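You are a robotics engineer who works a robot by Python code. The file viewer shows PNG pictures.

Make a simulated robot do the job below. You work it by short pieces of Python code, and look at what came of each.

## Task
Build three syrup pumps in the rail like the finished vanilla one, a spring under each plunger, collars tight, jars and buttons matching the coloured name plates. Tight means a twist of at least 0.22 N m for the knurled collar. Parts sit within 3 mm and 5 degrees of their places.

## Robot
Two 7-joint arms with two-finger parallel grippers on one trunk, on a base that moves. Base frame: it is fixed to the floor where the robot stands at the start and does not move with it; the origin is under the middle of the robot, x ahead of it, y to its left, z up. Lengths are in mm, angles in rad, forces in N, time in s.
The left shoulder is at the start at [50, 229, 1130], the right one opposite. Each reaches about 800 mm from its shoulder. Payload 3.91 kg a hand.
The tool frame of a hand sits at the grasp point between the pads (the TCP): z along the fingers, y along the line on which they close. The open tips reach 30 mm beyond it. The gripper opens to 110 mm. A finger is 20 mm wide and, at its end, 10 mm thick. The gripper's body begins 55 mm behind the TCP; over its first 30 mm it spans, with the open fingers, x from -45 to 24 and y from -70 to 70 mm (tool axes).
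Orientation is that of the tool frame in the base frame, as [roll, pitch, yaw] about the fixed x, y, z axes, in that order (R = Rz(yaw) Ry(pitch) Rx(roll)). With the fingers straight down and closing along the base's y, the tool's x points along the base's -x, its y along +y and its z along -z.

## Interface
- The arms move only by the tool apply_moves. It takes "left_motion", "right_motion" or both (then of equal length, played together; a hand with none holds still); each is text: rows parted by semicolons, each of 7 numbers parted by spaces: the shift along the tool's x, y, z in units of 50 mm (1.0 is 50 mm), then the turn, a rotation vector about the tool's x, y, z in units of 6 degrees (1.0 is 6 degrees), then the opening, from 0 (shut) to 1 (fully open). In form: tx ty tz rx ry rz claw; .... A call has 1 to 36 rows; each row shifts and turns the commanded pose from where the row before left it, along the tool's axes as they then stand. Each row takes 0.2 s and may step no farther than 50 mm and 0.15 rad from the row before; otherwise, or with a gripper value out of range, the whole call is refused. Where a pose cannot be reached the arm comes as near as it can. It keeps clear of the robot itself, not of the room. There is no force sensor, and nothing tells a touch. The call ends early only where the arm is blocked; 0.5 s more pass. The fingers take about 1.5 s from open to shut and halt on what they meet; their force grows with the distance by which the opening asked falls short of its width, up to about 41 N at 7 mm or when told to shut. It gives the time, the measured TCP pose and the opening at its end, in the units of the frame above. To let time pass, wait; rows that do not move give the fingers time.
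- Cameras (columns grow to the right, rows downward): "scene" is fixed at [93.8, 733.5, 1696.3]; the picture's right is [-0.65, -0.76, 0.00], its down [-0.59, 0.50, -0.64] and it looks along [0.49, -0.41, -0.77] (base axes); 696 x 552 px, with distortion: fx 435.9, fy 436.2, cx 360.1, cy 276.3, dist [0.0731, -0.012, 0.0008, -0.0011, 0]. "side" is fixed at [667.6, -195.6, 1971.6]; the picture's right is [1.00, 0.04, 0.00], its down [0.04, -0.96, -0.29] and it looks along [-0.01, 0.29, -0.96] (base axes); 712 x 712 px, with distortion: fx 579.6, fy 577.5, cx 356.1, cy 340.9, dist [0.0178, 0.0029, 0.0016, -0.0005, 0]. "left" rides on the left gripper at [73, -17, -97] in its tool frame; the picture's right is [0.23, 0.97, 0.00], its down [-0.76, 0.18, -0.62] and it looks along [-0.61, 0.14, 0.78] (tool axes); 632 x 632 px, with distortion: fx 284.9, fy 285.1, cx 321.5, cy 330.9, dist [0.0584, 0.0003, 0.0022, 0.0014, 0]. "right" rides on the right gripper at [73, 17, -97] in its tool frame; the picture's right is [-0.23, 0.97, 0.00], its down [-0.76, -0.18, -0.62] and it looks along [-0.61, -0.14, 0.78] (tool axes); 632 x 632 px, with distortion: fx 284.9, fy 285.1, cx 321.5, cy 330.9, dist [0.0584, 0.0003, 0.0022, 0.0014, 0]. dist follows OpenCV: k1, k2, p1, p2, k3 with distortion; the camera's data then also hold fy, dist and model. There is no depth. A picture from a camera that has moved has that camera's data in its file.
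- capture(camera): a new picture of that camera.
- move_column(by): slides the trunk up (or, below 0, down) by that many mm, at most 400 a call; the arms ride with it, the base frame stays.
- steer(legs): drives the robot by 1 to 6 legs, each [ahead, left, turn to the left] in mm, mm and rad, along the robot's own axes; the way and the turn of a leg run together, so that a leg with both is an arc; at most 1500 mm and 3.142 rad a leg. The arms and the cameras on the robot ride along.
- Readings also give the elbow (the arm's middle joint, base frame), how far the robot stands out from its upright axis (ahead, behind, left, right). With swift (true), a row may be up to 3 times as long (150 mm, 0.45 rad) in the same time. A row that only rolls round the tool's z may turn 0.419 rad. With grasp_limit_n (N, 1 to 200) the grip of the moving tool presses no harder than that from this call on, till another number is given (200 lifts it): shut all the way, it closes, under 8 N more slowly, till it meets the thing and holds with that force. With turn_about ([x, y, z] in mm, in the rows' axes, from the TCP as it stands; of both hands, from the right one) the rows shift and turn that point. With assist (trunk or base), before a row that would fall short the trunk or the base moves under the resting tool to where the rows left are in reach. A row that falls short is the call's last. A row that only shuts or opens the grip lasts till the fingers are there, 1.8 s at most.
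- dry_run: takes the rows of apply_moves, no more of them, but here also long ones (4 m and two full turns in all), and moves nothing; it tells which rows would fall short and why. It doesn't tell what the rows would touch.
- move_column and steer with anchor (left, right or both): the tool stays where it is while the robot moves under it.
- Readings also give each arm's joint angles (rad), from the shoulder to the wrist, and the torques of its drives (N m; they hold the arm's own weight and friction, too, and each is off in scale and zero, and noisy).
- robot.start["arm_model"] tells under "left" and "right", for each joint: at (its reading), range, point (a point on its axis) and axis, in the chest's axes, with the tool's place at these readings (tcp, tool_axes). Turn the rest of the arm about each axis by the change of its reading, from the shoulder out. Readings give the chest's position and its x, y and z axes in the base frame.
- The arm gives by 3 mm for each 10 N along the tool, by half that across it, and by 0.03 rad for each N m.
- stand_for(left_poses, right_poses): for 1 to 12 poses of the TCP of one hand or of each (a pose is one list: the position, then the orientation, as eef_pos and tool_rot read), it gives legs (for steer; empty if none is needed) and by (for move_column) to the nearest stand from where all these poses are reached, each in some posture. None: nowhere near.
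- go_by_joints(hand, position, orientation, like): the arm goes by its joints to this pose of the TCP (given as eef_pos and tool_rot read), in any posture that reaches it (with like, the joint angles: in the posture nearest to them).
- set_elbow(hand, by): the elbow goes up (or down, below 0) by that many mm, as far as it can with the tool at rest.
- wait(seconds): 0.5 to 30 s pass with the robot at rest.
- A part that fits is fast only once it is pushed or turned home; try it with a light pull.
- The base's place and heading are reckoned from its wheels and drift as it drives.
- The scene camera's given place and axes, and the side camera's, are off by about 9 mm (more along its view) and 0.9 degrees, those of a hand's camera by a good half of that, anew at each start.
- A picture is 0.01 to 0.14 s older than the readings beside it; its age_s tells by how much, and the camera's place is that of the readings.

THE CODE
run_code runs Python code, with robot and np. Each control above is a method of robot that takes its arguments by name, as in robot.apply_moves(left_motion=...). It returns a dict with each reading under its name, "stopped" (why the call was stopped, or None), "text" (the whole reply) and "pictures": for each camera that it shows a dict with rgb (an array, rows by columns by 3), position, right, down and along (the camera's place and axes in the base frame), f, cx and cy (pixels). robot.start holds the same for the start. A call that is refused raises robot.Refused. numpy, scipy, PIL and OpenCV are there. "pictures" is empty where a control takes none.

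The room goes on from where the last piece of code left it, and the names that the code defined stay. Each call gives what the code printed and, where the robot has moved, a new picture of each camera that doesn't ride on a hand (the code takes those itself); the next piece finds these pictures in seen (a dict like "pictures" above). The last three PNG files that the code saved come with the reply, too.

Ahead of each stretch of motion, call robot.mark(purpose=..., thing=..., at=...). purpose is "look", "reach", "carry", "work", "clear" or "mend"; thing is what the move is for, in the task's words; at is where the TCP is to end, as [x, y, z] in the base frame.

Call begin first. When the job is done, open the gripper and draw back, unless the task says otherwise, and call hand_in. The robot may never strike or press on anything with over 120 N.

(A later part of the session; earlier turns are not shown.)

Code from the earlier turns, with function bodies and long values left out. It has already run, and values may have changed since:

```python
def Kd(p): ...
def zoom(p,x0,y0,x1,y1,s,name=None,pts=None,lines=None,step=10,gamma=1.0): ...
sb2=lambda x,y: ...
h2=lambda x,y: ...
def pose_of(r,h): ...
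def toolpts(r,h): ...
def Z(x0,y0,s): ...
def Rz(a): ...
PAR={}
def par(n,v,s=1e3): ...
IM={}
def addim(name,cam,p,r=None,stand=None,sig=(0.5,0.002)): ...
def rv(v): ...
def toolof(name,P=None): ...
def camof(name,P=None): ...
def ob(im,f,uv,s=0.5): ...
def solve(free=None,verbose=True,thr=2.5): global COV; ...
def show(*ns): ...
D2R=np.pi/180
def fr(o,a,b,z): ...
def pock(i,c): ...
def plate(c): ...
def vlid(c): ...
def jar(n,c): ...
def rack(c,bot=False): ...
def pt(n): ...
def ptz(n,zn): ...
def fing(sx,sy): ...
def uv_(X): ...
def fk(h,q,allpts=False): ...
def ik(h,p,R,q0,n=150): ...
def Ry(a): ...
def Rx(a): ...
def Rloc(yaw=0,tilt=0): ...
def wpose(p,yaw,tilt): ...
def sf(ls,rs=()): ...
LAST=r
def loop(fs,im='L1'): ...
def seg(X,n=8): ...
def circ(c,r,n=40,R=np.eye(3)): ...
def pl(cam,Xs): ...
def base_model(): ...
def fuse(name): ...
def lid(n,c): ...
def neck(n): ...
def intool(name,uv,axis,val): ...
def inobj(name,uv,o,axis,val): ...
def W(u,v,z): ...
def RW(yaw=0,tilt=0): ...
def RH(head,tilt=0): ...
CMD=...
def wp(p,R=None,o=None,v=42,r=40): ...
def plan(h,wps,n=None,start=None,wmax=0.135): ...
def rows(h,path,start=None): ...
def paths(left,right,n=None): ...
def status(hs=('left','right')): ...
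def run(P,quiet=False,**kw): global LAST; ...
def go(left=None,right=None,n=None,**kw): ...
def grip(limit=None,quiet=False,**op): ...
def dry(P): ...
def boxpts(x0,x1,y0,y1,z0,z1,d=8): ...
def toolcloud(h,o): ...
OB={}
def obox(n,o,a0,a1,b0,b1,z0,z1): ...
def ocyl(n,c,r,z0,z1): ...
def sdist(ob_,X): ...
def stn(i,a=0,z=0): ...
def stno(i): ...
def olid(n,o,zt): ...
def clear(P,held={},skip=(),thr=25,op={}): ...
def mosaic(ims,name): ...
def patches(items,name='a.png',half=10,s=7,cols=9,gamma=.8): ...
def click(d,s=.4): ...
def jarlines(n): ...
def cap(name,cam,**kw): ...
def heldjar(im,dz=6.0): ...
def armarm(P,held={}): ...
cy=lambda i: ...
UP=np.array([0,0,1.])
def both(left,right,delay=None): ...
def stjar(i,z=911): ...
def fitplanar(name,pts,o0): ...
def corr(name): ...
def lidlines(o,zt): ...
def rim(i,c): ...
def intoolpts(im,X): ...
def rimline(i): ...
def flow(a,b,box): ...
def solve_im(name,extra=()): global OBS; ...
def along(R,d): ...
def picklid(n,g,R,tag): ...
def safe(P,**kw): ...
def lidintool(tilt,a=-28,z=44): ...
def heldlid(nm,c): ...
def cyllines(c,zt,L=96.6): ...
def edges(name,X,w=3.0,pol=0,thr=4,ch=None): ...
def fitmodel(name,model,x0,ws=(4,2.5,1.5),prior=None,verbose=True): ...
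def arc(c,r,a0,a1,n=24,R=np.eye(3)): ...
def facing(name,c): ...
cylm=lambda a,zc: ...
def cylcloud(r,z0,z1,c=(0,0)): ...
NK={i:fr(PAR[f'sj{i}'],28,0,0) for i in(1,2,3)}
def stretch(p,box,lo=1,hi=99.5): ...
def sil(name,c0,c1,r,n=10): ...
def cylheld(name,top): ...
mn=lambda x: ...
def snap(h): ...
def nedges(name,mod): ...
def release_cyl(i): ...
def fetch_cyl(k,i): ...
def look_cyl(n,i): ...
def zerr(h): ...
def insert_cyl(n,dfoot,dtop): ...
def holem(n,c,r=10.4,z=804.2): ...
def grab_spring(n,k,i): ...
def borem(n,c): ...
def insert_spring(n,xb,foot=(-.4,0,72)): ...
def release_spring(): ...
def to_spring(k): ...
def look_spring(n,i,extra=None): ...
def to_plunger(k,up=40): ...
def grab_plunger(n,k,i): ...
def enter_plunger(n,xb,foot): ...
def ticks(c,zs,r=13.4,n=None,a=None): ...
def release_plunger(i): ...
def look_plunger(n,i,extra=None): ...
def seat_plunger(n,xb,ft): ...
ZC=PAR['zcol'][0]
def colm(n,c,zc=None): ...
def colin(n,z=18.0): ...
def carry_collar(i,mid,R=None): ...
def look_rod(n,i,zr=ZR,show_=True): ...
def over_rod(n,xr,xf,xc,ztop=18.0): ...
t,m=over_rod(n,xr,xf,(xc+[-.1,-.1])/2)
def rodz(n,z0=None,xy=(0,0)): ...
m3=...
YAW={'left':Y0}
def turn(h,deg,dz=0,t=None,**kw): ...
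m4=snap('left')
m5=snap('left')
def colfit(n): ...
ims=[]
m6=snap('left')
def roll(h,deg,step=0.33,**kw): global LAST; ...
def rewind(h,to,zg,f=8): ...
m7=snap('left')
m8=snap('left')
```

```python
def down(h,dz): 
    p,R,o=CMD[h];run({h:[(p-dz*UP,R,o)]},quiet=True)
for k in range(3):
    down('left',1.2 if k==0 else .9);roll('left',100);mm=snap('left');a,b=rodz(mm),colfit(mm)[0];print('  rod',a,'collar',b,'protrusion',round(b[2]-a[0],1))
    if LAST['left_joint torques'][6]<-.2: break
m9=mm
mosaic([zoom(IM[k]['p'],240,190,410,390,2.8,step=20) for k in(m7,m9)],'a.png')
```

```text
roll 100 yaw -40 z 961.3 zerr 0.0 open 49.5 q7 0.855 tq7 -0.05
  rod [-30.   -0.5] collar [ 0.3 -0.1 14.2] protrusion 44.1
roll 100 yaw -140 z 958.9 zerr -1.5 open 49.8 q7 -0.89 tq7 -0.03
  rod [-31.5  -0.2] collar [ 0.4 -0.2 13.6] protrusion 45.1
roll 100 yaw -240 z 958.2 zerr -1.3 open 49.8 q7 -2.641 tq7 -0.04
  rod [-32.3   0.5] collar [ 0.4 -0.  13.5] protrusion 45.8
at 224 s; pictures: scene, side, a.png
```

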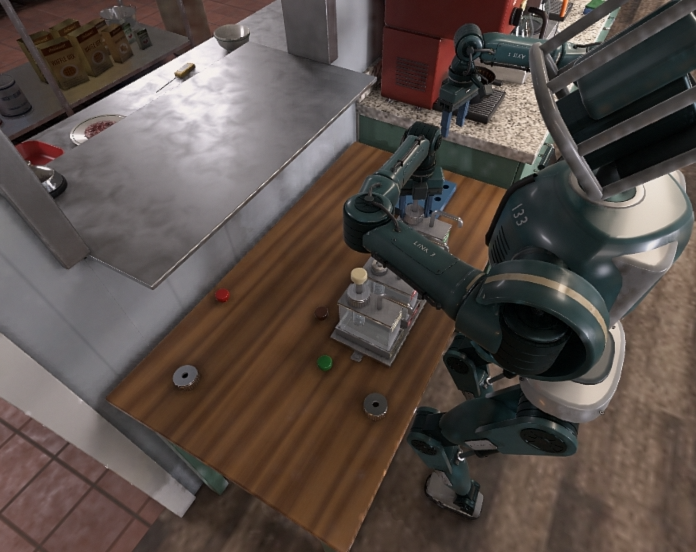

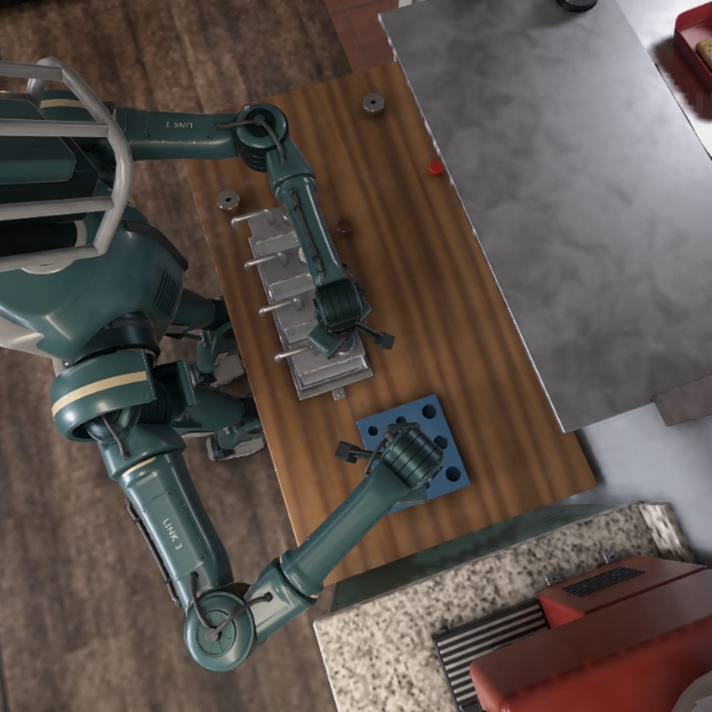

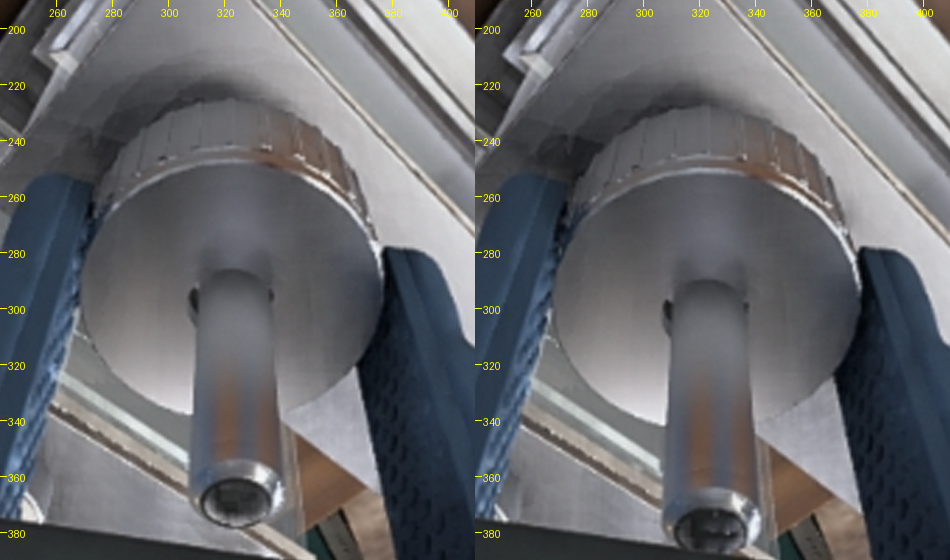

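```python
rewind('left',60,960.3);mm=snap('left');a,b=rodz(mm),colfit(mm)[0];print('  rod',a,'collar',b,'protrusion',round(b[2]-a[0],1))
for k in range(5):
    down('left',.7);roll('left',60,step=.25);mm=snap('left');a,b=rodz(mm),colfit(mm)[0];print('  rod',a,'collar',b,'protrusion',round(b[2]-a[0],1))
    if LAST['left_joint torques'][6]<-.15: break
m10=mm
zoom(IM[m10]['p'],200,170,450,390,2.8,'a.png',step=20)
```

```text
roll -300 yaw 60 z 975.4 zerr -0.6 open 57.8 q7 2.608 tq7 0.0
  rod [-31.4   0.6] collar [ 0.4 -0.4 13.4] protrusion 44.8
roll 60 yaw 0 z 958.7 zerr -0.9 open 47.7 q7 1.559 tq7 -0.04
  rod [-31.8   0.2] collar [ 0.2 -0.2 13.7] protrusion 45.4
roll 60 yaw -60 z 958.3 zerr -0.6 open 47.2 q7 0.511 tq7 -0.04
  rod [-32.5  -0.3] collar [ 0.5 -0.2 13.2] protrusion 45.7
roll 60 yaw -120 z 958.0 zerr -0.2 open 47.2 q7 -0.543 tq7 -0.05
  rod [-31.9  -0.3] collar [ 0.5 -0.4 13.4] protrusion 45.3
roll 60 yaw -180 z 957.1 zerr -0.4 open 47.2 q7 -1.587 tq7 0.01
  rod [-32.   -0.4] collar [ 0.5 -0.3 12.8] protrusion 44.8
roll 60 yaw -240 z 956.7 zerr -0.1 open 47.2 q7 -2.635 tq7 -0.08
  rod [-34.3   0.4] collar [ 0.5  0.  12.9] protrusion 47.2
at 239 s; pictures: scene, side, a.png
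```

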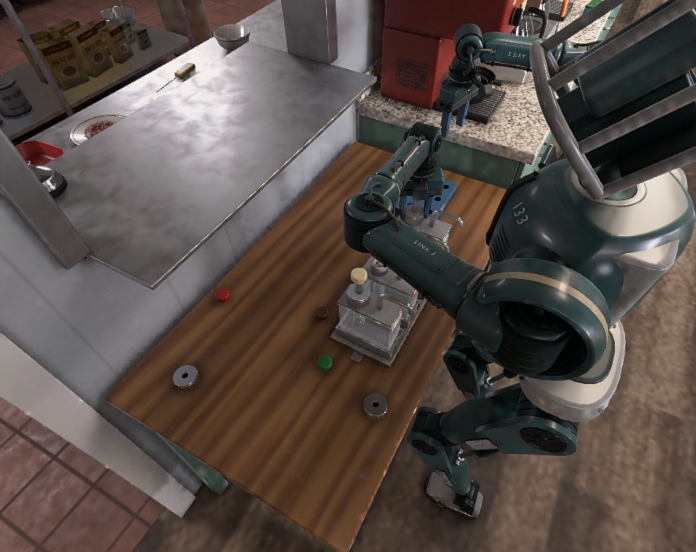

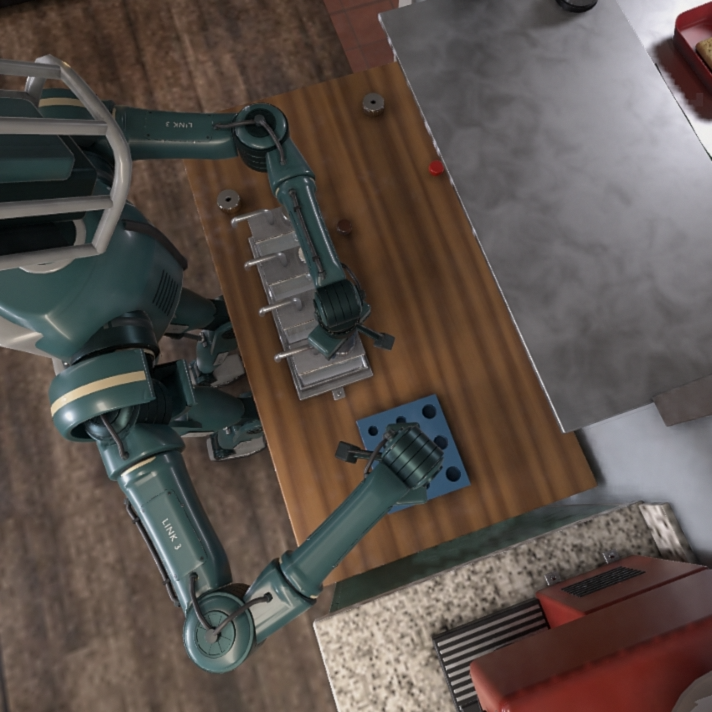

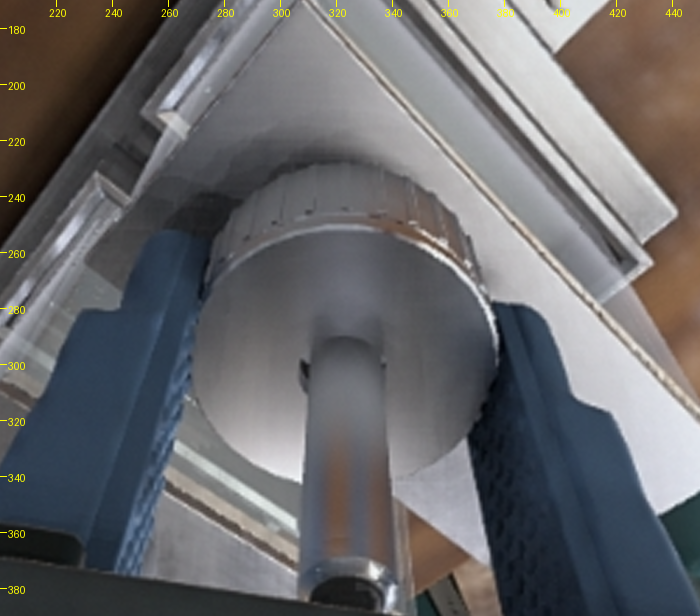

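```python
def rodcol():
    mm=snap('left');a,b=rodz(mm),colfit(mm)[0];print('  collar top z',round(LAST['left_eef_pos'][2]-b[2]-1.7,1),'protrusion',round(b[2]-a[0],1));return mm
rewind('left',60,960.0);m11=rodcol();status(['left'])
for k in range(9):
    if k%2==0: down('left',.5)
    roll('left',30,step=.18)
    if LAST['left_joint torques'][6]<-.15 or abs(LAST['left_joint torques'][6])>.15: break
m12=rodcol()
mosaic([zoom(IM[k]['p'],240,190,410,390,2.8,step=20) for k in(m11,m12)],'a.png')
```

```text
roll -300 yaw 60 z 974.8 zerr -1.2 open 57.3 q7 2.606 tq7 -0.04
  collar top z 942.2 protrusion 46.2
left uvz [ 624.6 -131.9  958.4] err [ 2.  -0.  -1.6] mrad [ 0.8  1.4 -0.1] open 49.4 q [1.57, -0.24, -1.68, 1.3, 1.6, -1.46, 2.6] tq [13.25, 0.21, 5.94, -1.29, -0.25, 0.18, 0.01]
roll 30 yaw 30 z 958.3 zerr -1.2 open 49.4 q7 2.075 tq7 -0.02
roll 30 yaw 0 z 957.4 zerr -2.1 open 49.4 q7 1.555 tq7 -0.06
roll 30 yaw -30 z 957.2 zerr -1.8 open 49.4 q7 1.033 tq7 -0.06
roll 30 yaw -60 z 957.0 zerr -2.0 open 49.4 q7 0.506 tq7 -0.07
roll 30 yaw -90 z 957.6 zerr -0.9 open 49.4 q7 -0.016 tq7 -0.07
roll 30 yaw -120 z 957.5 zerr -1.0 open 49.4 q7 -0.545 tq7 -0.04
roll 30 yaw -150 z 957.3 zerr -0.7 open 49.4 q7 -1.065 tq7 -0.01
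roll 30 yaw -180 z 957.1 zerr -0.9 open 49.4 q7 -1.583 tq7 -0.03
roll 30 yaw -210 z 956.7 zerr -0.8 open 49.4 q7 -2.11 tq7 -0.03
  collar top z 940.6 protrusion 48.8
at 257 s; pictures: scene, side, a.png
```

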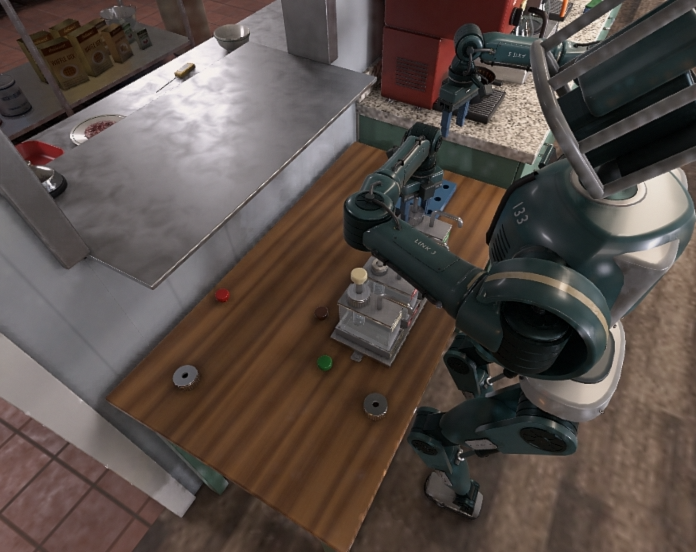

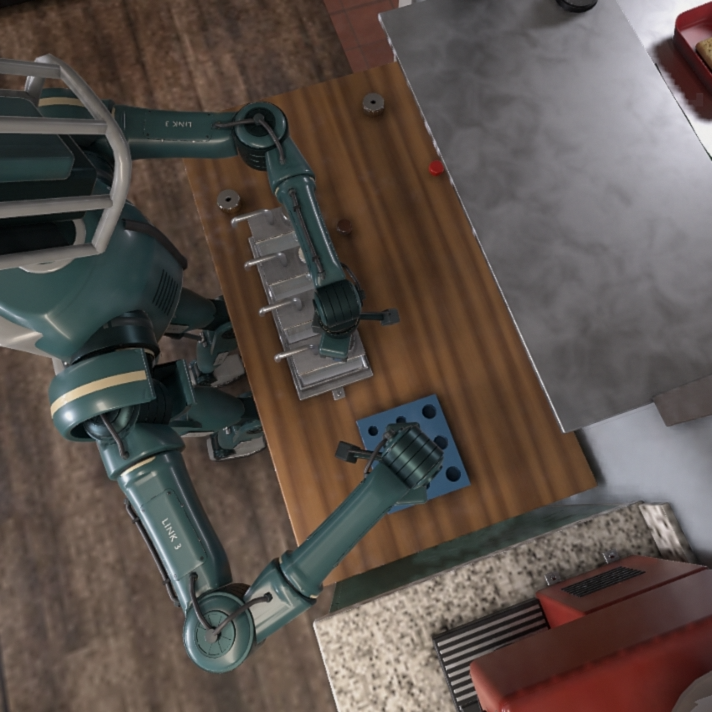

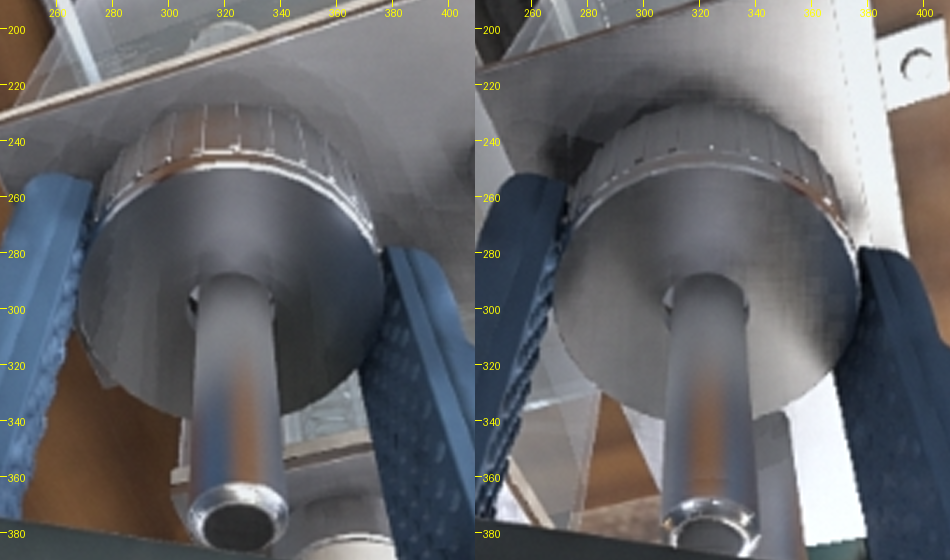

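```python
def tq7(): return LAST['left_joint torques'][6]
roll('left',30,step=.18)
if abs(tq7())<.15:
    rewind('left',60,958.5);m11=rodcol()
    for k in range(10):
        if k%3==0: down('left',.5)
        roll('left',30,step=.18)
        if abs(tq7())>.15: break
m12=rodcol();status(['left'])
mosaic([zoom(IM[k]['p'],240,190,410,390,2.8,step=20) for k in(m11,m12)],'a.png')
```

```text
roll 30 yaw -240 z 956.9 zerr -0.6 open 48.6 q7 -2.623 tq7 -0.11
roll -300 yaw 60 z 974.7 zerr -1.3 open 58.2 q7 2.599 tq7 0.03
  collar top z 941.3 protrusion 47.7
roll 30 yaw 30 z 957.7 zerr -0.3 open 49.7 q7 2.075 tq7 -0.09
roll 30 yaw 0 z 957.6 zerr -0.4 open 49.3 q7 1.562 tq7 -0.24
  collar top z 940.2 protrusion 47.6
left uvz [ 624.6 -132.2  957.6] err [ 1.9 -0.4 -0.4] mrad [-4.6 -3.   2.1] open 49.3 q [1.6, -0.24, -1.71, 1.31, 1.64, -1.43, 1.56] tq [12.63, -0.03, 6.02, -0.39, 0.14, -0.04, -0.24]
at 268 s; pictures: scene, side, a.png
```

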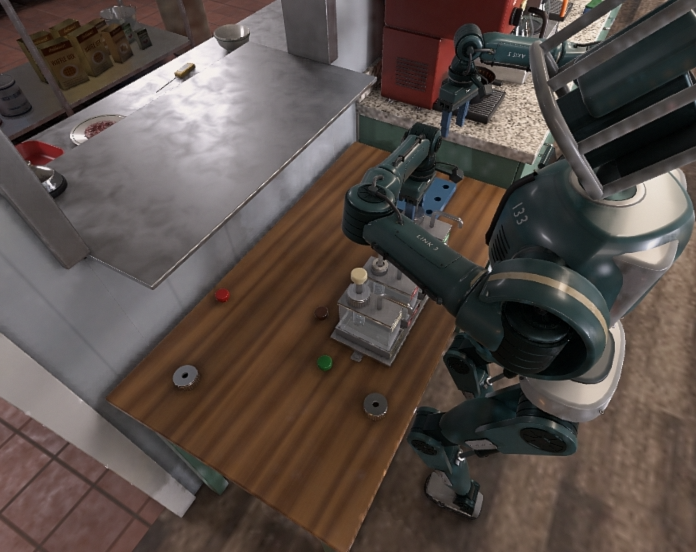

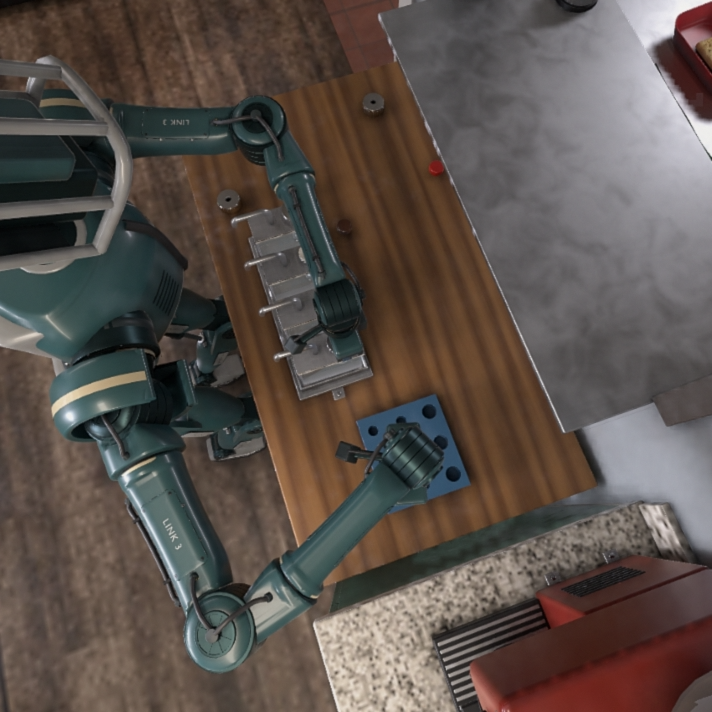

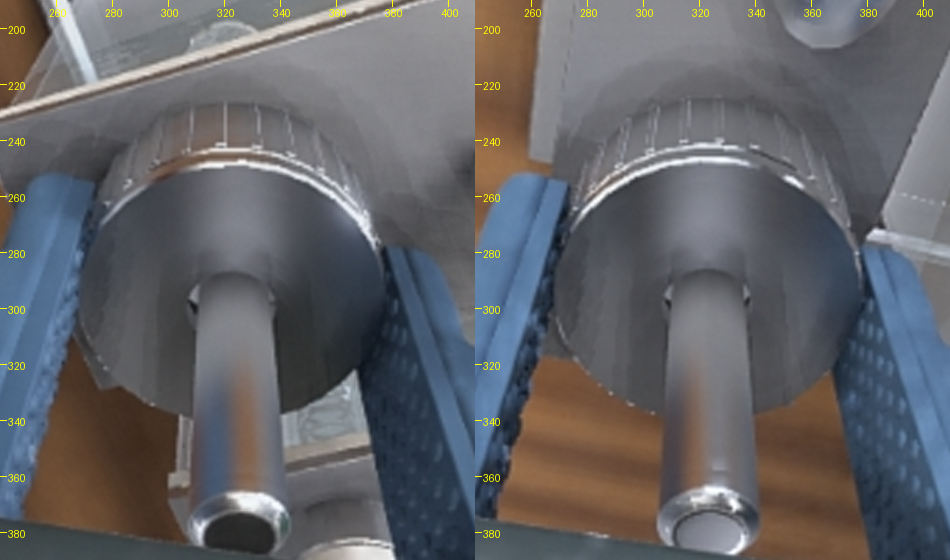

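```python
grip(14,quiet=True,left=0)
for k in range(4):
    roll('left',10,step=.09)
    if abs(tq7())>.34: break
m13=rodcol();status(['left'])
mosaic([zoom(IM[k]['p'],200,150,450,390,2.4,step=20) for k in(m12,m13)],'a.png')
```

```text
roll 10 yaw -10 z 957.6 zerr -0.4 open 49.7 q7 1.386 tq7 -0.3
roll 10 yaw -20 z 957.7 zerr -0.3 open 48.8 q7 1.21 tq7 -0.13
roll 10 yaw -30 z 957.7 zerr -0.3 open 48.0 q7 1.049 tq7 -0.48
  collar top z 941.6 protrusion 47.2
left uvz [ 624.5 -132.4  957.7] err [ 1.9 -0.5 -0.3] mrad [-3.5  3.1 19.5] open 48.0 q [1.59, -0.24, -1.7, 1.31, 1.63, -1.44, 1.05] tq [13.42, -0.08, 5.33, -1.13, -0.41, -0.16, -0.48]
at 271 s; pictures: scene, side, a.png
```

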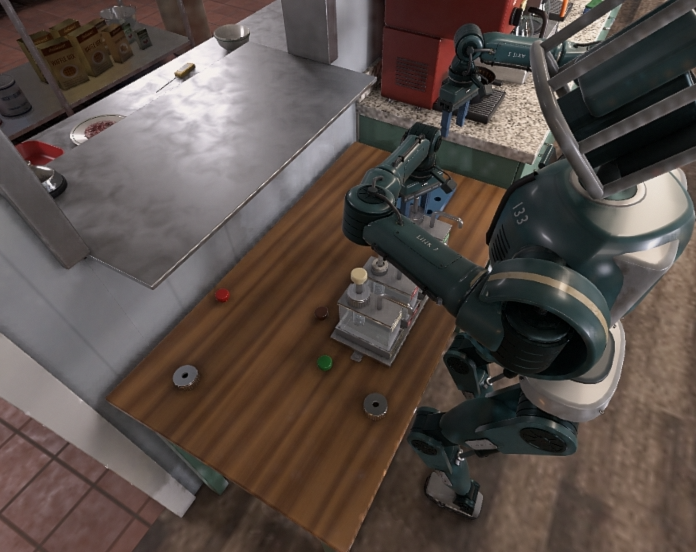

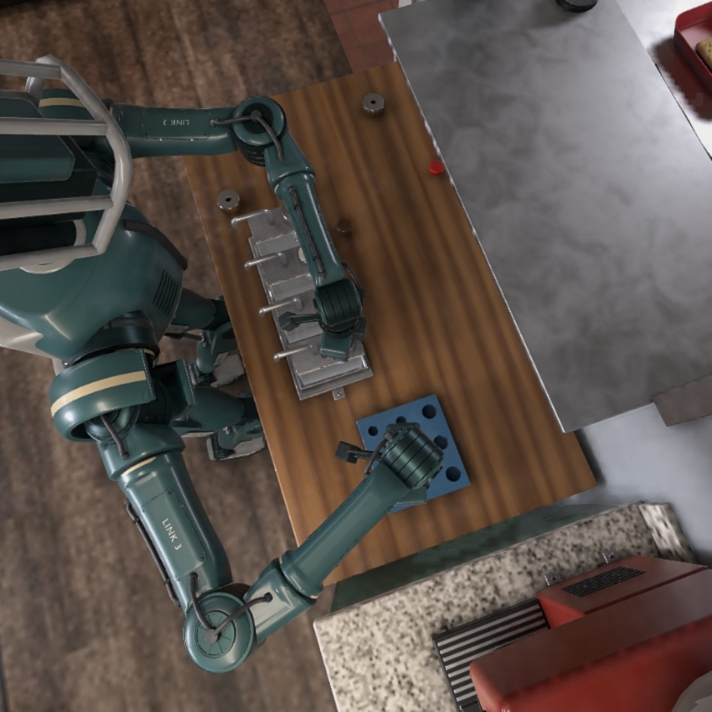

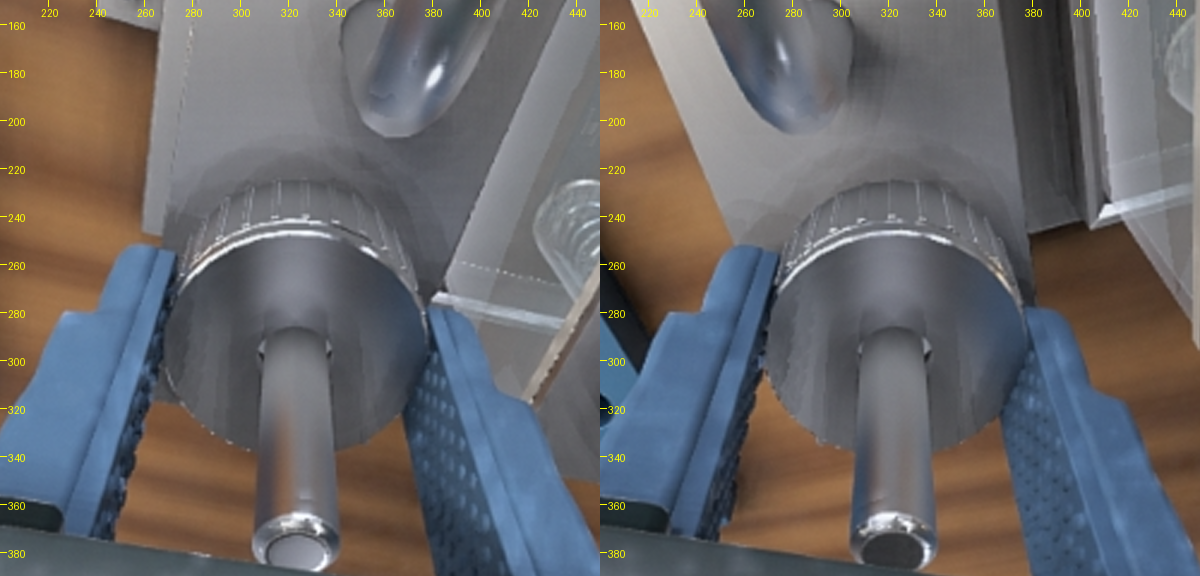

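```python
def neckoff(n,i,xc=(0,0)):
    a=facing(n,NK[i]);mm=lambda x:[(arc([x[0],x[1],914.7],19.1,a-65,a+65,20),1)]
    x=fitmodel(n,mm,NK[i][:2],ws=(4,2.5,1.5));c=intoolpts(n,[xc[0],xc[1],40.5]);print('neck-collar',uv_(np.r_[x,0]-c*[1,1,0]));return x,[q for q,_ in mm(x)]
x_,ls=neckoff(m,3);zoom(IM[m]['p'],270,195,370,250,7,'b.png',step=20,lines=pl(camof(m),ls))
def release_collar(i):
    robot.mark(purpose="clear",thing="knurled collar",at=(CMD['left'][0]+75*UP).tolist());grip(left=64,quiet=True);ocyl(f'colS{i}',NK[i],25,918,942)
release_collar(3)
cA=np.array([*PAR['colA'],0]);p0=CMD['left'][0]
P=paths([wp(p0+85*UP,r=30),wp(W(600,150,1075),RW(0),r=80),wp(cA+W(35,10,985),RW(15),70,r=50),wp(cA+872*UP,v=30)],None);clear(P,thr=20)
robot.mark(purpose="reach",thing="knurled collar",at=(cA+820*UP).tolist());dry(P)
```

```text
L_62 edges [15] med res 0.09
neck-collar [0.4 0.  0. ]
left 19 rows; ik err 0.0 joint margin 0.01 q end [1.38, 1.4, -1.93, 2.49, 1.1, -1.28, 1.44] [(6.2, 'colS3', 'finger', 0), (13.2, 'cylS3', 'finger', 0), (14.1, 'lidS3_neck', 'finger', 0), (19.5, 'btn0', 'finger', 10)]
{'left': 19} every row is in reach
at 272 s; pictures: scene, side, b.png
```

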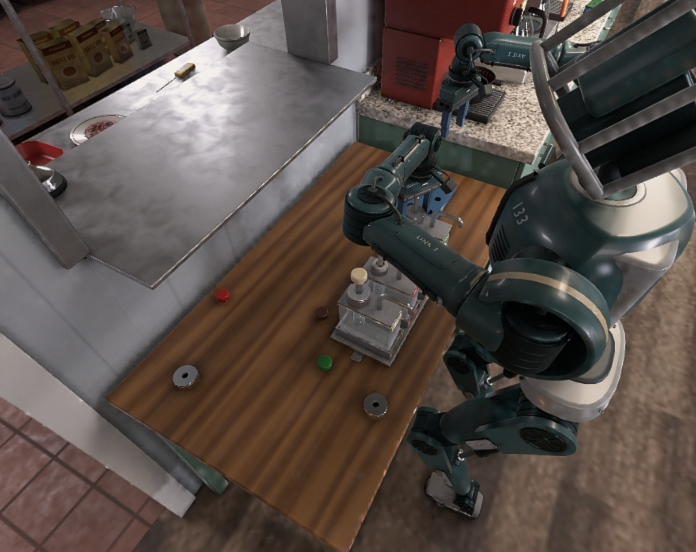

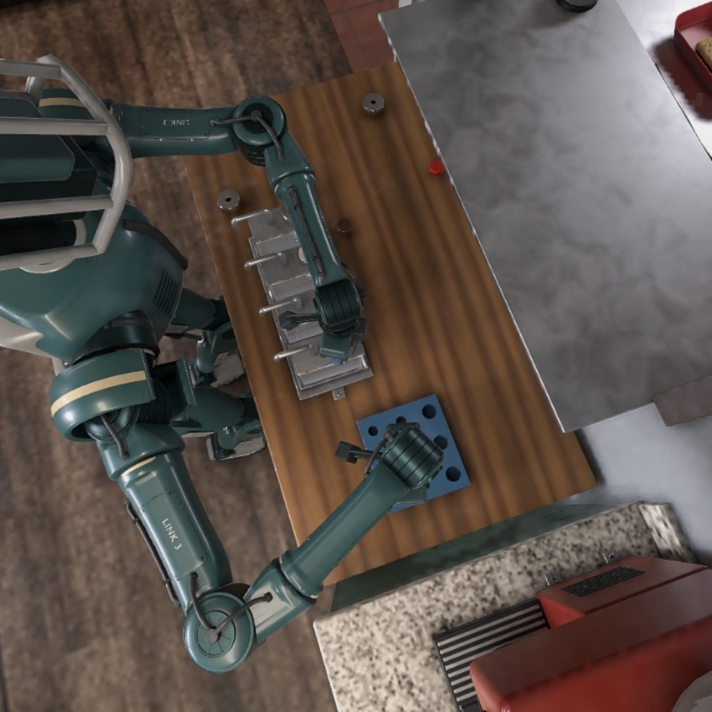

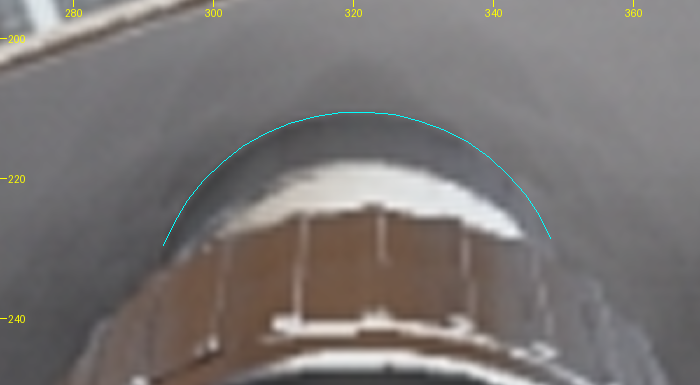

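```python
P=paths([wp(p0+85*UP,r=30),wp(W(610,150,1082),RW(0),r=80),wp(cA+W(50,10,985),RW(15),70,r=50),wp(cA+W(6,0,868),v=30)],None)
safe(P)
def grab_collar(name,c):
    nL=snap('left');m=colm(nL,c);x=fitmodel(nL,m,c[:2]);ne=nedges(nL,m(x));print('collar',uv_([*x,0]),'model',uv_(c),ne);assert min(ne)>11 and np.linalg.norm(x-c[:2])<4
    cc=corr(nL);cc[2]=1.3
    go(left=[wp(np.r_[x,ZC+18]+cc,o=66,v=18)],quiet=True);grip(20,left=0);assert 46<LAST['left_opening']<51;OB.pop(name)
grab_collar('colA',cA)
p0=CMD['left'][0]
n=carry_collar(2,[wp(p0+W(15,0,60),r=30),wp(W(600,295,1000),RW(25),r=70),wp(W(680,160,1075),RW(45),r=70)])
xf,xr=look_rod(n,2);xc,_=colin(n)
```

```text
t 276.1 rows 19 chest [ 253.1   34.  1179.7]
left uvz [506.3 307.1 866.2] err [-0.5 -0.6 -1.8] mrad [1.5 4.5 0.3] open 70.0 q [1.36, 1.37, -1.92, 2.46, 1.1, -1.26, 1.44] tq [6.57, 1.94, 4.35, 1.47, -0.16, 0.08, 0.04]
L_84 edges [20, 16] med res 0.37
collar [500.8 307.3   0. ] model [500.8 307.6   0. ] [20, 16]
t 278.6 rows 1 chest [ 253.    33.9 1179.7]
left uvz [502.1 308.5 820.9] err [ 0.9  0.6 -0.9] mrad [3.4 5.1 0.3] open 48.2 q [1.24, 1.31, -1.97, 2.38, 0.95, -1.16, 1.48] tq [6.46, 1.83, 3.64, 1.84, -0.26, 0.13, -0.01]
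left 16 rows; ik err 0.0 joint margin 0.07 q end [1.74, 0.21, -1.61, 1.71, 1.74, -1.55, 2.55] [(9.4, 'table', 'held', 0)]
arm-arm (209, 15)
t 282.3 rows 16 chest [ 252.    33.2 1182.7]
left uvz [ 649.4    6.8 1035.7] err [ 0.9  0.  -2.3] mrad [-0.1  1.9  1.9] open 48.2 q [1.76, 0.21, -1.64, 1.7, 1.76, -1.52, 2.54] tq [13.92, 0.35, 6.54, -2.7, -0.32, 0.26, -0.04]
L_85 edges [19, 24] med res 0.42
L_85 edges [20] med res 0.36
flange [621.3 -36.8   0. ] rod top [620.7 -35.8   0. ]
L_85 edges [22, 14] med res 0.48
collar in tool [-0.3  0.5] [18, 14]
at 282 s; pictures: scene, side, a.png
```

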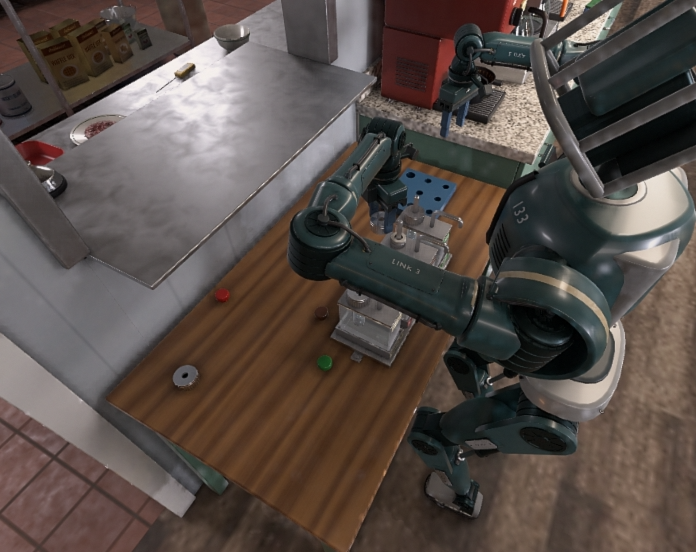

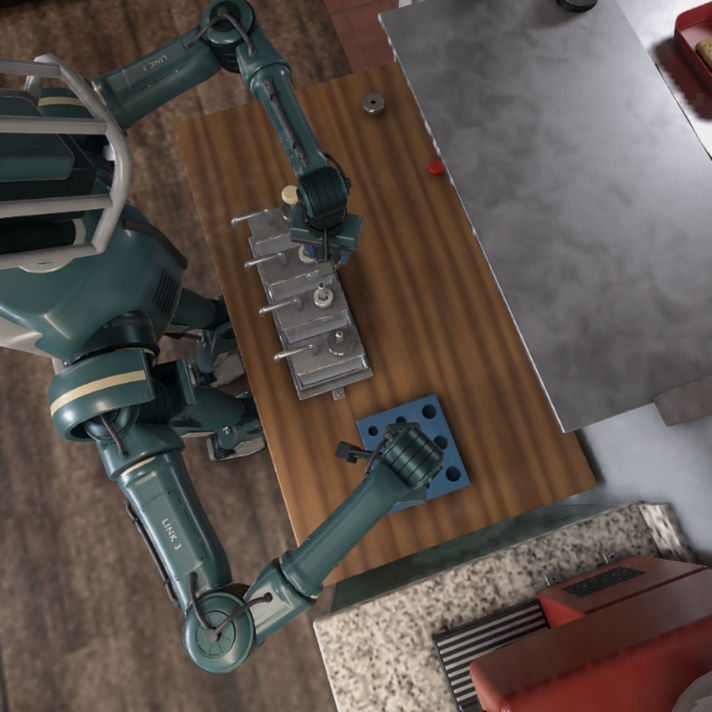

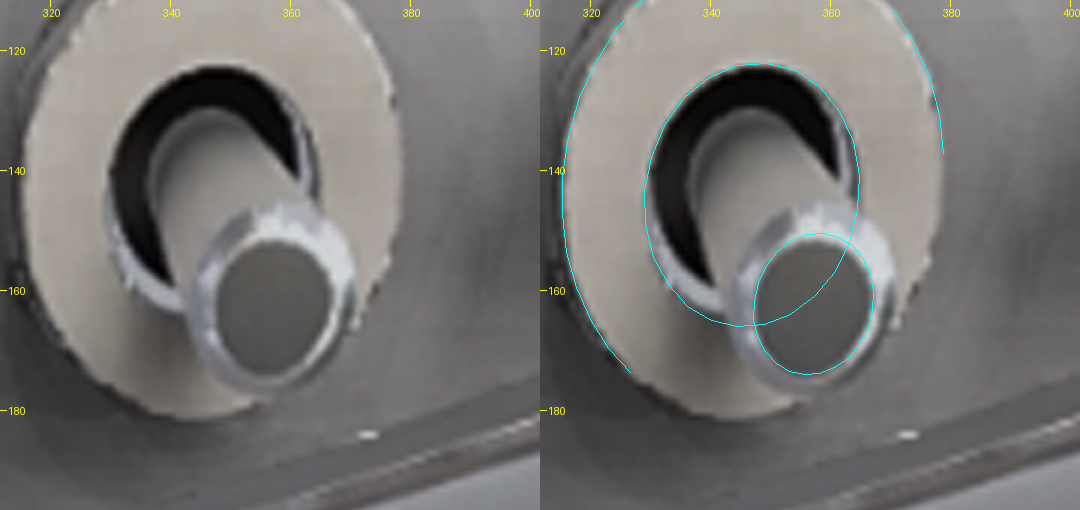

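```python
def over_rod2(n,i,xr,xc):
    d=np.r_[xr,0]-intoolpts(n,[xc[0],xc[1],18]);d[2]=0;p0=CMD['left'][0].copy();e0=zerr('left');t=p0+d;t[2]=0
    go(left=[wp(t+p0[2]*UP,v=18,r=5),wp(t+1016*UP,v=10,r=0),wp(t+1002*UP,v=4)],quiet=True)
    m=snap('left');f=flow(n,m,(300,232,345,256));print('rod through: z err',round(zerr('left')-e0,1),'collar',f)
    assert zerr('left')-e0<2.2 and abs(f[1])<1.2
    x_,ls=neckoff(m,i,xc);dd=np.r_[x_,0]-intoolpts(m,[xc[0],xc[1],40.5]);dd[2]=0;assert np.linalg.norm(dd)<2.5
    t=t+dd
    go(left=[wp(t+975*UP,v=12,r=0),wp(t+967*UP,v=3)]);m2=snap('left');print('collar',flow(m,m2,(300,232,345,256)))
    return t,m,m2
YAW['left']=60
t,m,m2=over_rod2(n,2,xr,xc*[1,.4])
if zerr('left')<0.3:
    go(left=[wp(t+963.5*UP,v=2)]);m2=rodcol()
mosaic([zoom(IM[k]['p'],240,190,410,380,2.8,step=20) for k in(m,m2)],'a.png')
```

```text
rod through: z err 0.9 collar [-0.28, 0.07, 0.88]
L_86 edges [14] med res 0.14
neck-collar [ 1.7 -0.9  0. ]
t 286.5 rows 6 chest [ 252.3   33.3 1183.3]
left uvz [623.6 -36.9 965.8] err [ 2.1  0.2 -1.2] mrad [-0.1  1.9  1.9] open 47.9 q [1.66, 0.06, -1.74, 1.68, 1.64, -1.4, 2.66] tq [14.55, -0.47, 7.25, -1.47, -0.2, 0.25, 0.06]
collar [-1.03, 0.29, 0.8]
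t 287.1 rows 2 chest [ 252.    33.4 1183.5]
left uvz [623.4 -36.9 965.8] err [1.9 0.2 2.3] mrad [-0.1  1.9  1.9] open 47.9 q [1.65, 0.06, -1.74, 1.67, 1.64, -1.4, 2.66] tq [11.8, 0.15, 5.47, -1.81, -0.2, 0.65, -0.07]
  collar top z 947.1 protrusion 41.3
at 287 s; pictures: scene, side, a.png
```

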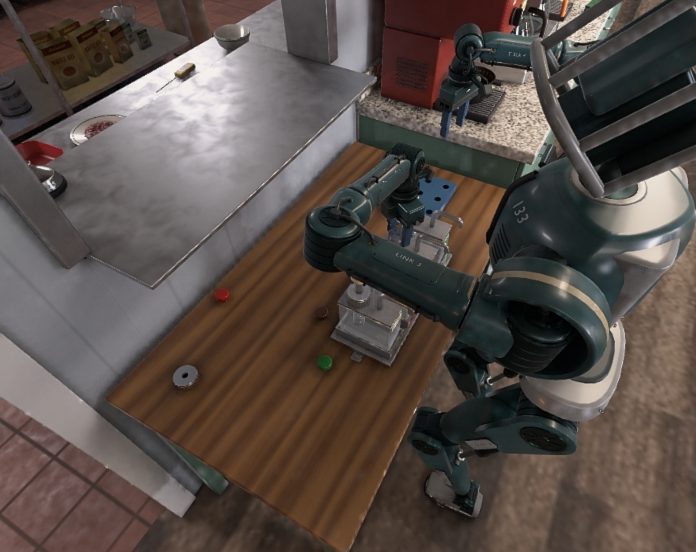

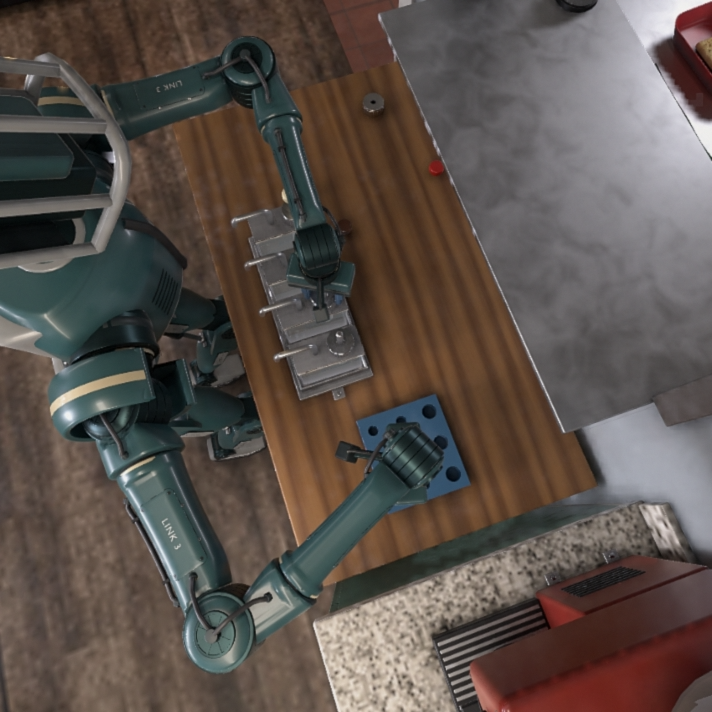

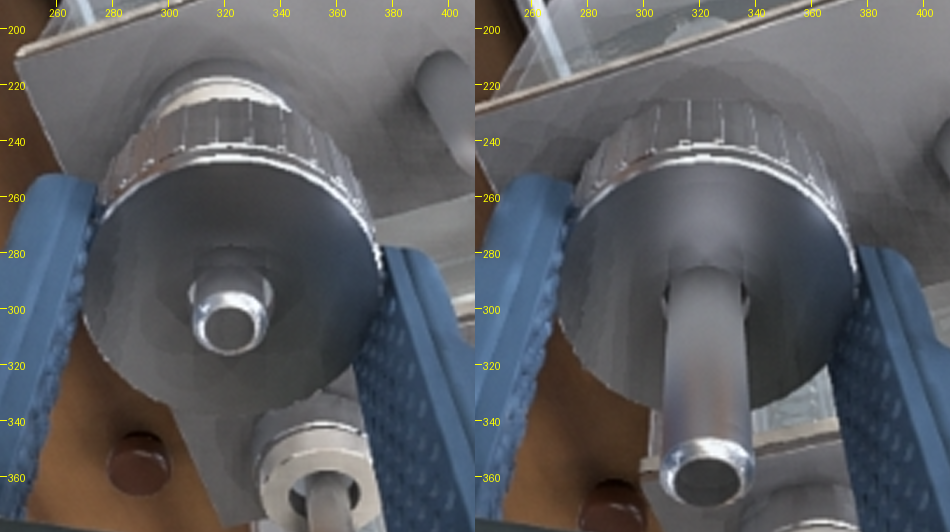

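```python
robot.mark(purpose="work",thing="screw on the chocolate collar",at=(t+958*UP).tolist())
roll('left',300,grasp_limit_n=10);rodcol()
for zg in(962.5,961.0):
    rewind('left',60,zg);roll('left',300);rodcol();assert abs(tq7())<.2
rewind('left',60,959.3);m11=rodcol()
roll('left',150)
def tighten(maxyaw=-200):
    while abs(tq7())<.17 and YAW['left']>maxyaw: roll('left',20,step=.18)
    return abs(tq7())>=.17
ok=tighten();m12=rodcol();print(ok)
mosaic([zoom(IM[k]['p'],240,190,410,390,2.8,step=20) for k in(m11,m12)],'a.png')
```

```text
roll 300 yaw -240 z 963.1 zerr -0.4 open 47.2 q7 -2.574 tq7 0.07
  collar top z 944.8 protrusion 44.0
roll -300 yaw 60 z 974.3 zerr -1.7 open 58.5 q7 2.649 tq7 -0.04
roll 300 yaw -240 z 961.4 zerr -1.1 open 49.1 q7 -2.571 tq7 -0.02
  collar top z 945.3 protrusion 44.0
roll -300 yaw 60 z 973.3 zerr -2.7 open 58.6 q7 2.637 tq7 -0.03
roll 300 yaw -240 z 960.2 zerr -0.8 open 49.4 q7 -2.578 tq7 0.04
  collar top z 943.5 protrusion 44.7
roll -300 yaw 60 z 974.3 zerr -1.7 open 57.4 q7 2.625 tq7 0.05
  collar top z 942.1 protrusion 47.1
roll 150 yaw -90 z 958.7 zerr -0.6 open 47.7 q7 0.033 tq7 0.0
roll 20 yaw -110 z 959.2 zerr -0.1 open 47.7 q7 -0.312 tq7 -0.04
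roll 20 yaw -130 z 958.8 zerr -0.5 open 47.8 q7 -0.656 tq7 -0.23
  collar top z 942.2 protrusion 47.3
True
at 328 s; pictures: scene, side, a.png
```

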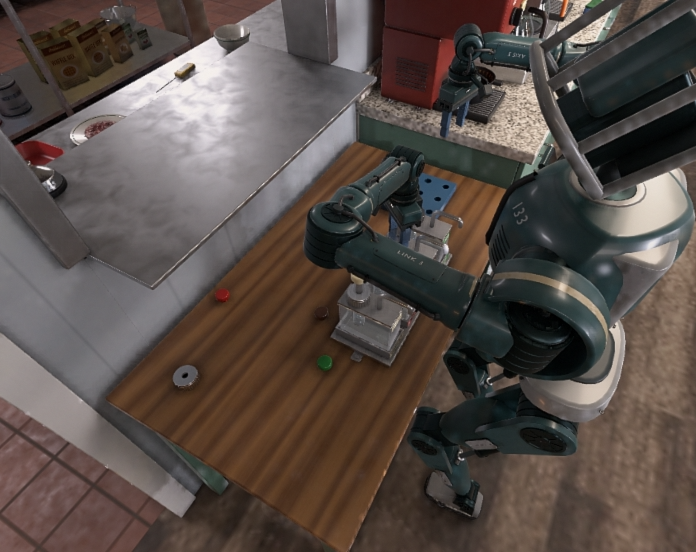

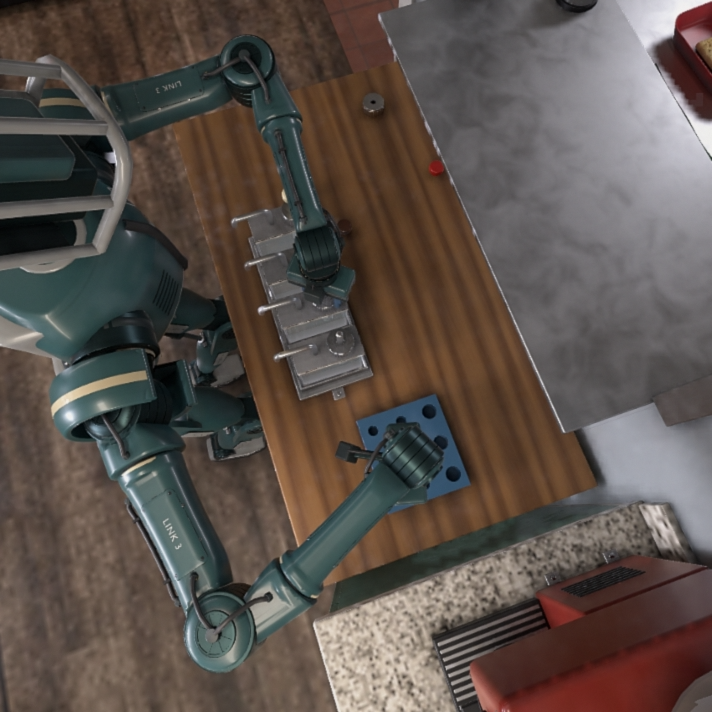

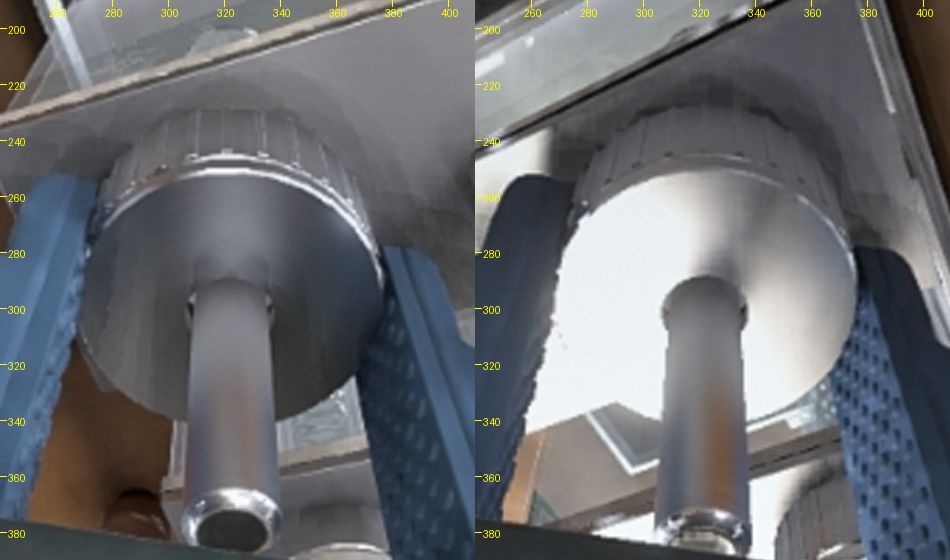

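```python
def final_tight():
    grip(14,quiet=True,left=0)
    for k in range(5):
        roll('left',8,step=.08)
        if abs(tq7())>.36: break
    status(['left']);return rodcol()
m13=final_tight()
zoom(IM[m13]['p'],200,150,450,390,2.4,'a.png',step=20)
```

```text
roll 8 yaw -138 z 958.8 zerr -0.5 open 48.2 q7 -0.784 tq7 -0.46
left uvz [622.3 -37.  958.8] err [ 0.8  0.2 -0.5] mrad [ 0.9 -1.9 15.4] open 48.2 q [1.68, 0.05, -1.78, 1.68, 1.66, -1.35, -0.78] tq [13.52, 0.64, 6.96, -1.69, -0.4, 0.17, -0.46]
  collar top z 942.4 protrusion 46.5
at 329 s; pictures: scene, side, a.png
```

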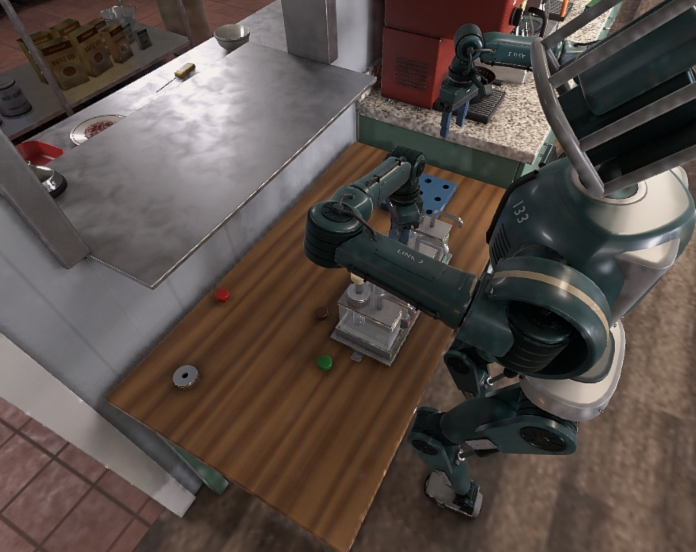

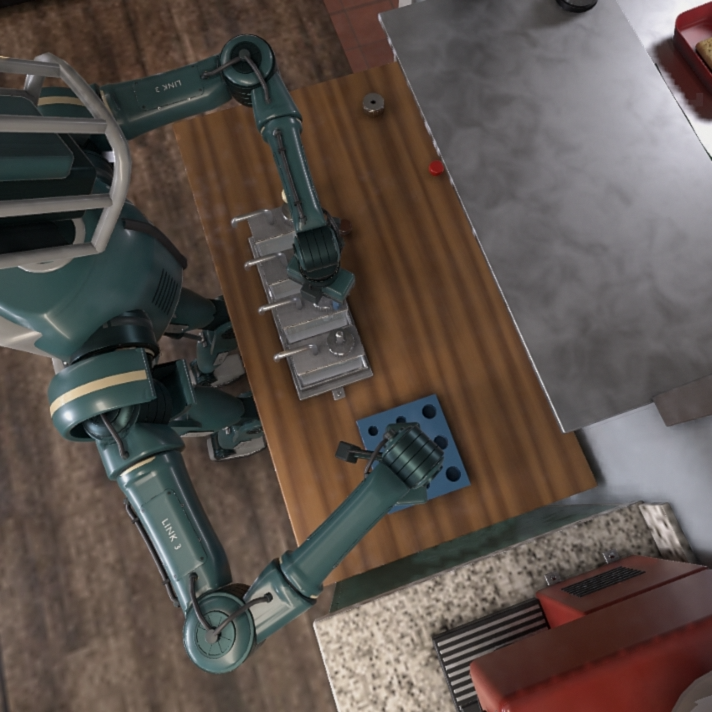

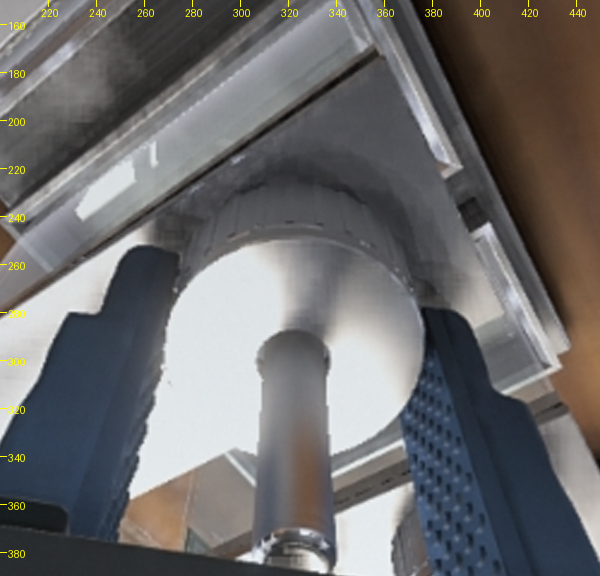

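```python
release_collar(2)
cC=np.array([*PAR['colC'],0]);TC=22;RC=RW(17,TC)
def tcp_for(G,R,below=7,zt=22): return G-below*UP-R[:,2]*zt
gC=tcp_for(cC+ZC*UP,RC);p0=CMD['left'][0]
P=paths([wp(p0+85*UP,RW(-130),r=30),wp(W(680,190,1085),RW(-50,6),70,r=80),wp(gC-RC[:,2]*135+W(-10,0,0),RC,r=50),wp(gC-RC[:,2]*50,v=28)],None);clear(P,thr=25);dry(P)
clear({'left':P['left']+plan('left',[wp(gC)],start=P['left'][-1])},thr=25)
```

```text
left 26 rows; ik err 0.0 joint margin 0.46 q end [1.48, 0.8, -1.94, 1.08, 1.46, -0.85, 0.7] [(6.1, 'colS2', 'finger', 0), (13.1, 'cylS2', 'finger', 0), (14.1, 'lidS2_spout', 'finger', 1), (14.9, 'lidS2_neck', 'finger', 0), (18.6, 'shelf', 'body', 25), (22.3, 'rod2', 'finger', 2), (22.6, 'lidS2', 'finger', 0)]
{'left': 26} every row is in reach
left 29 rows; ik err 0.0 joint margin 0.46 q end [1.35, 0.67, -1.9, 0.81, 1.55, -0.77, 0.56] [(5.4, 'table', 'finger', 28), (6.1, 'colS2', 'finger', 0), (9.0, 'colC', 'finger', 27), (13.1, 'cylS2', 'finger', 0), (14.1, 'lidS2_spout', 'finger', 1), (14.9, 'lidS2_neck', 'finger', 0), (18.5, 'shelf', 'body', 28), (22.3, 'rod2', 'finger', 2), (22.6, 'lidS2', 'finger', 0)]
at 330 s; pictures: scene, side
```

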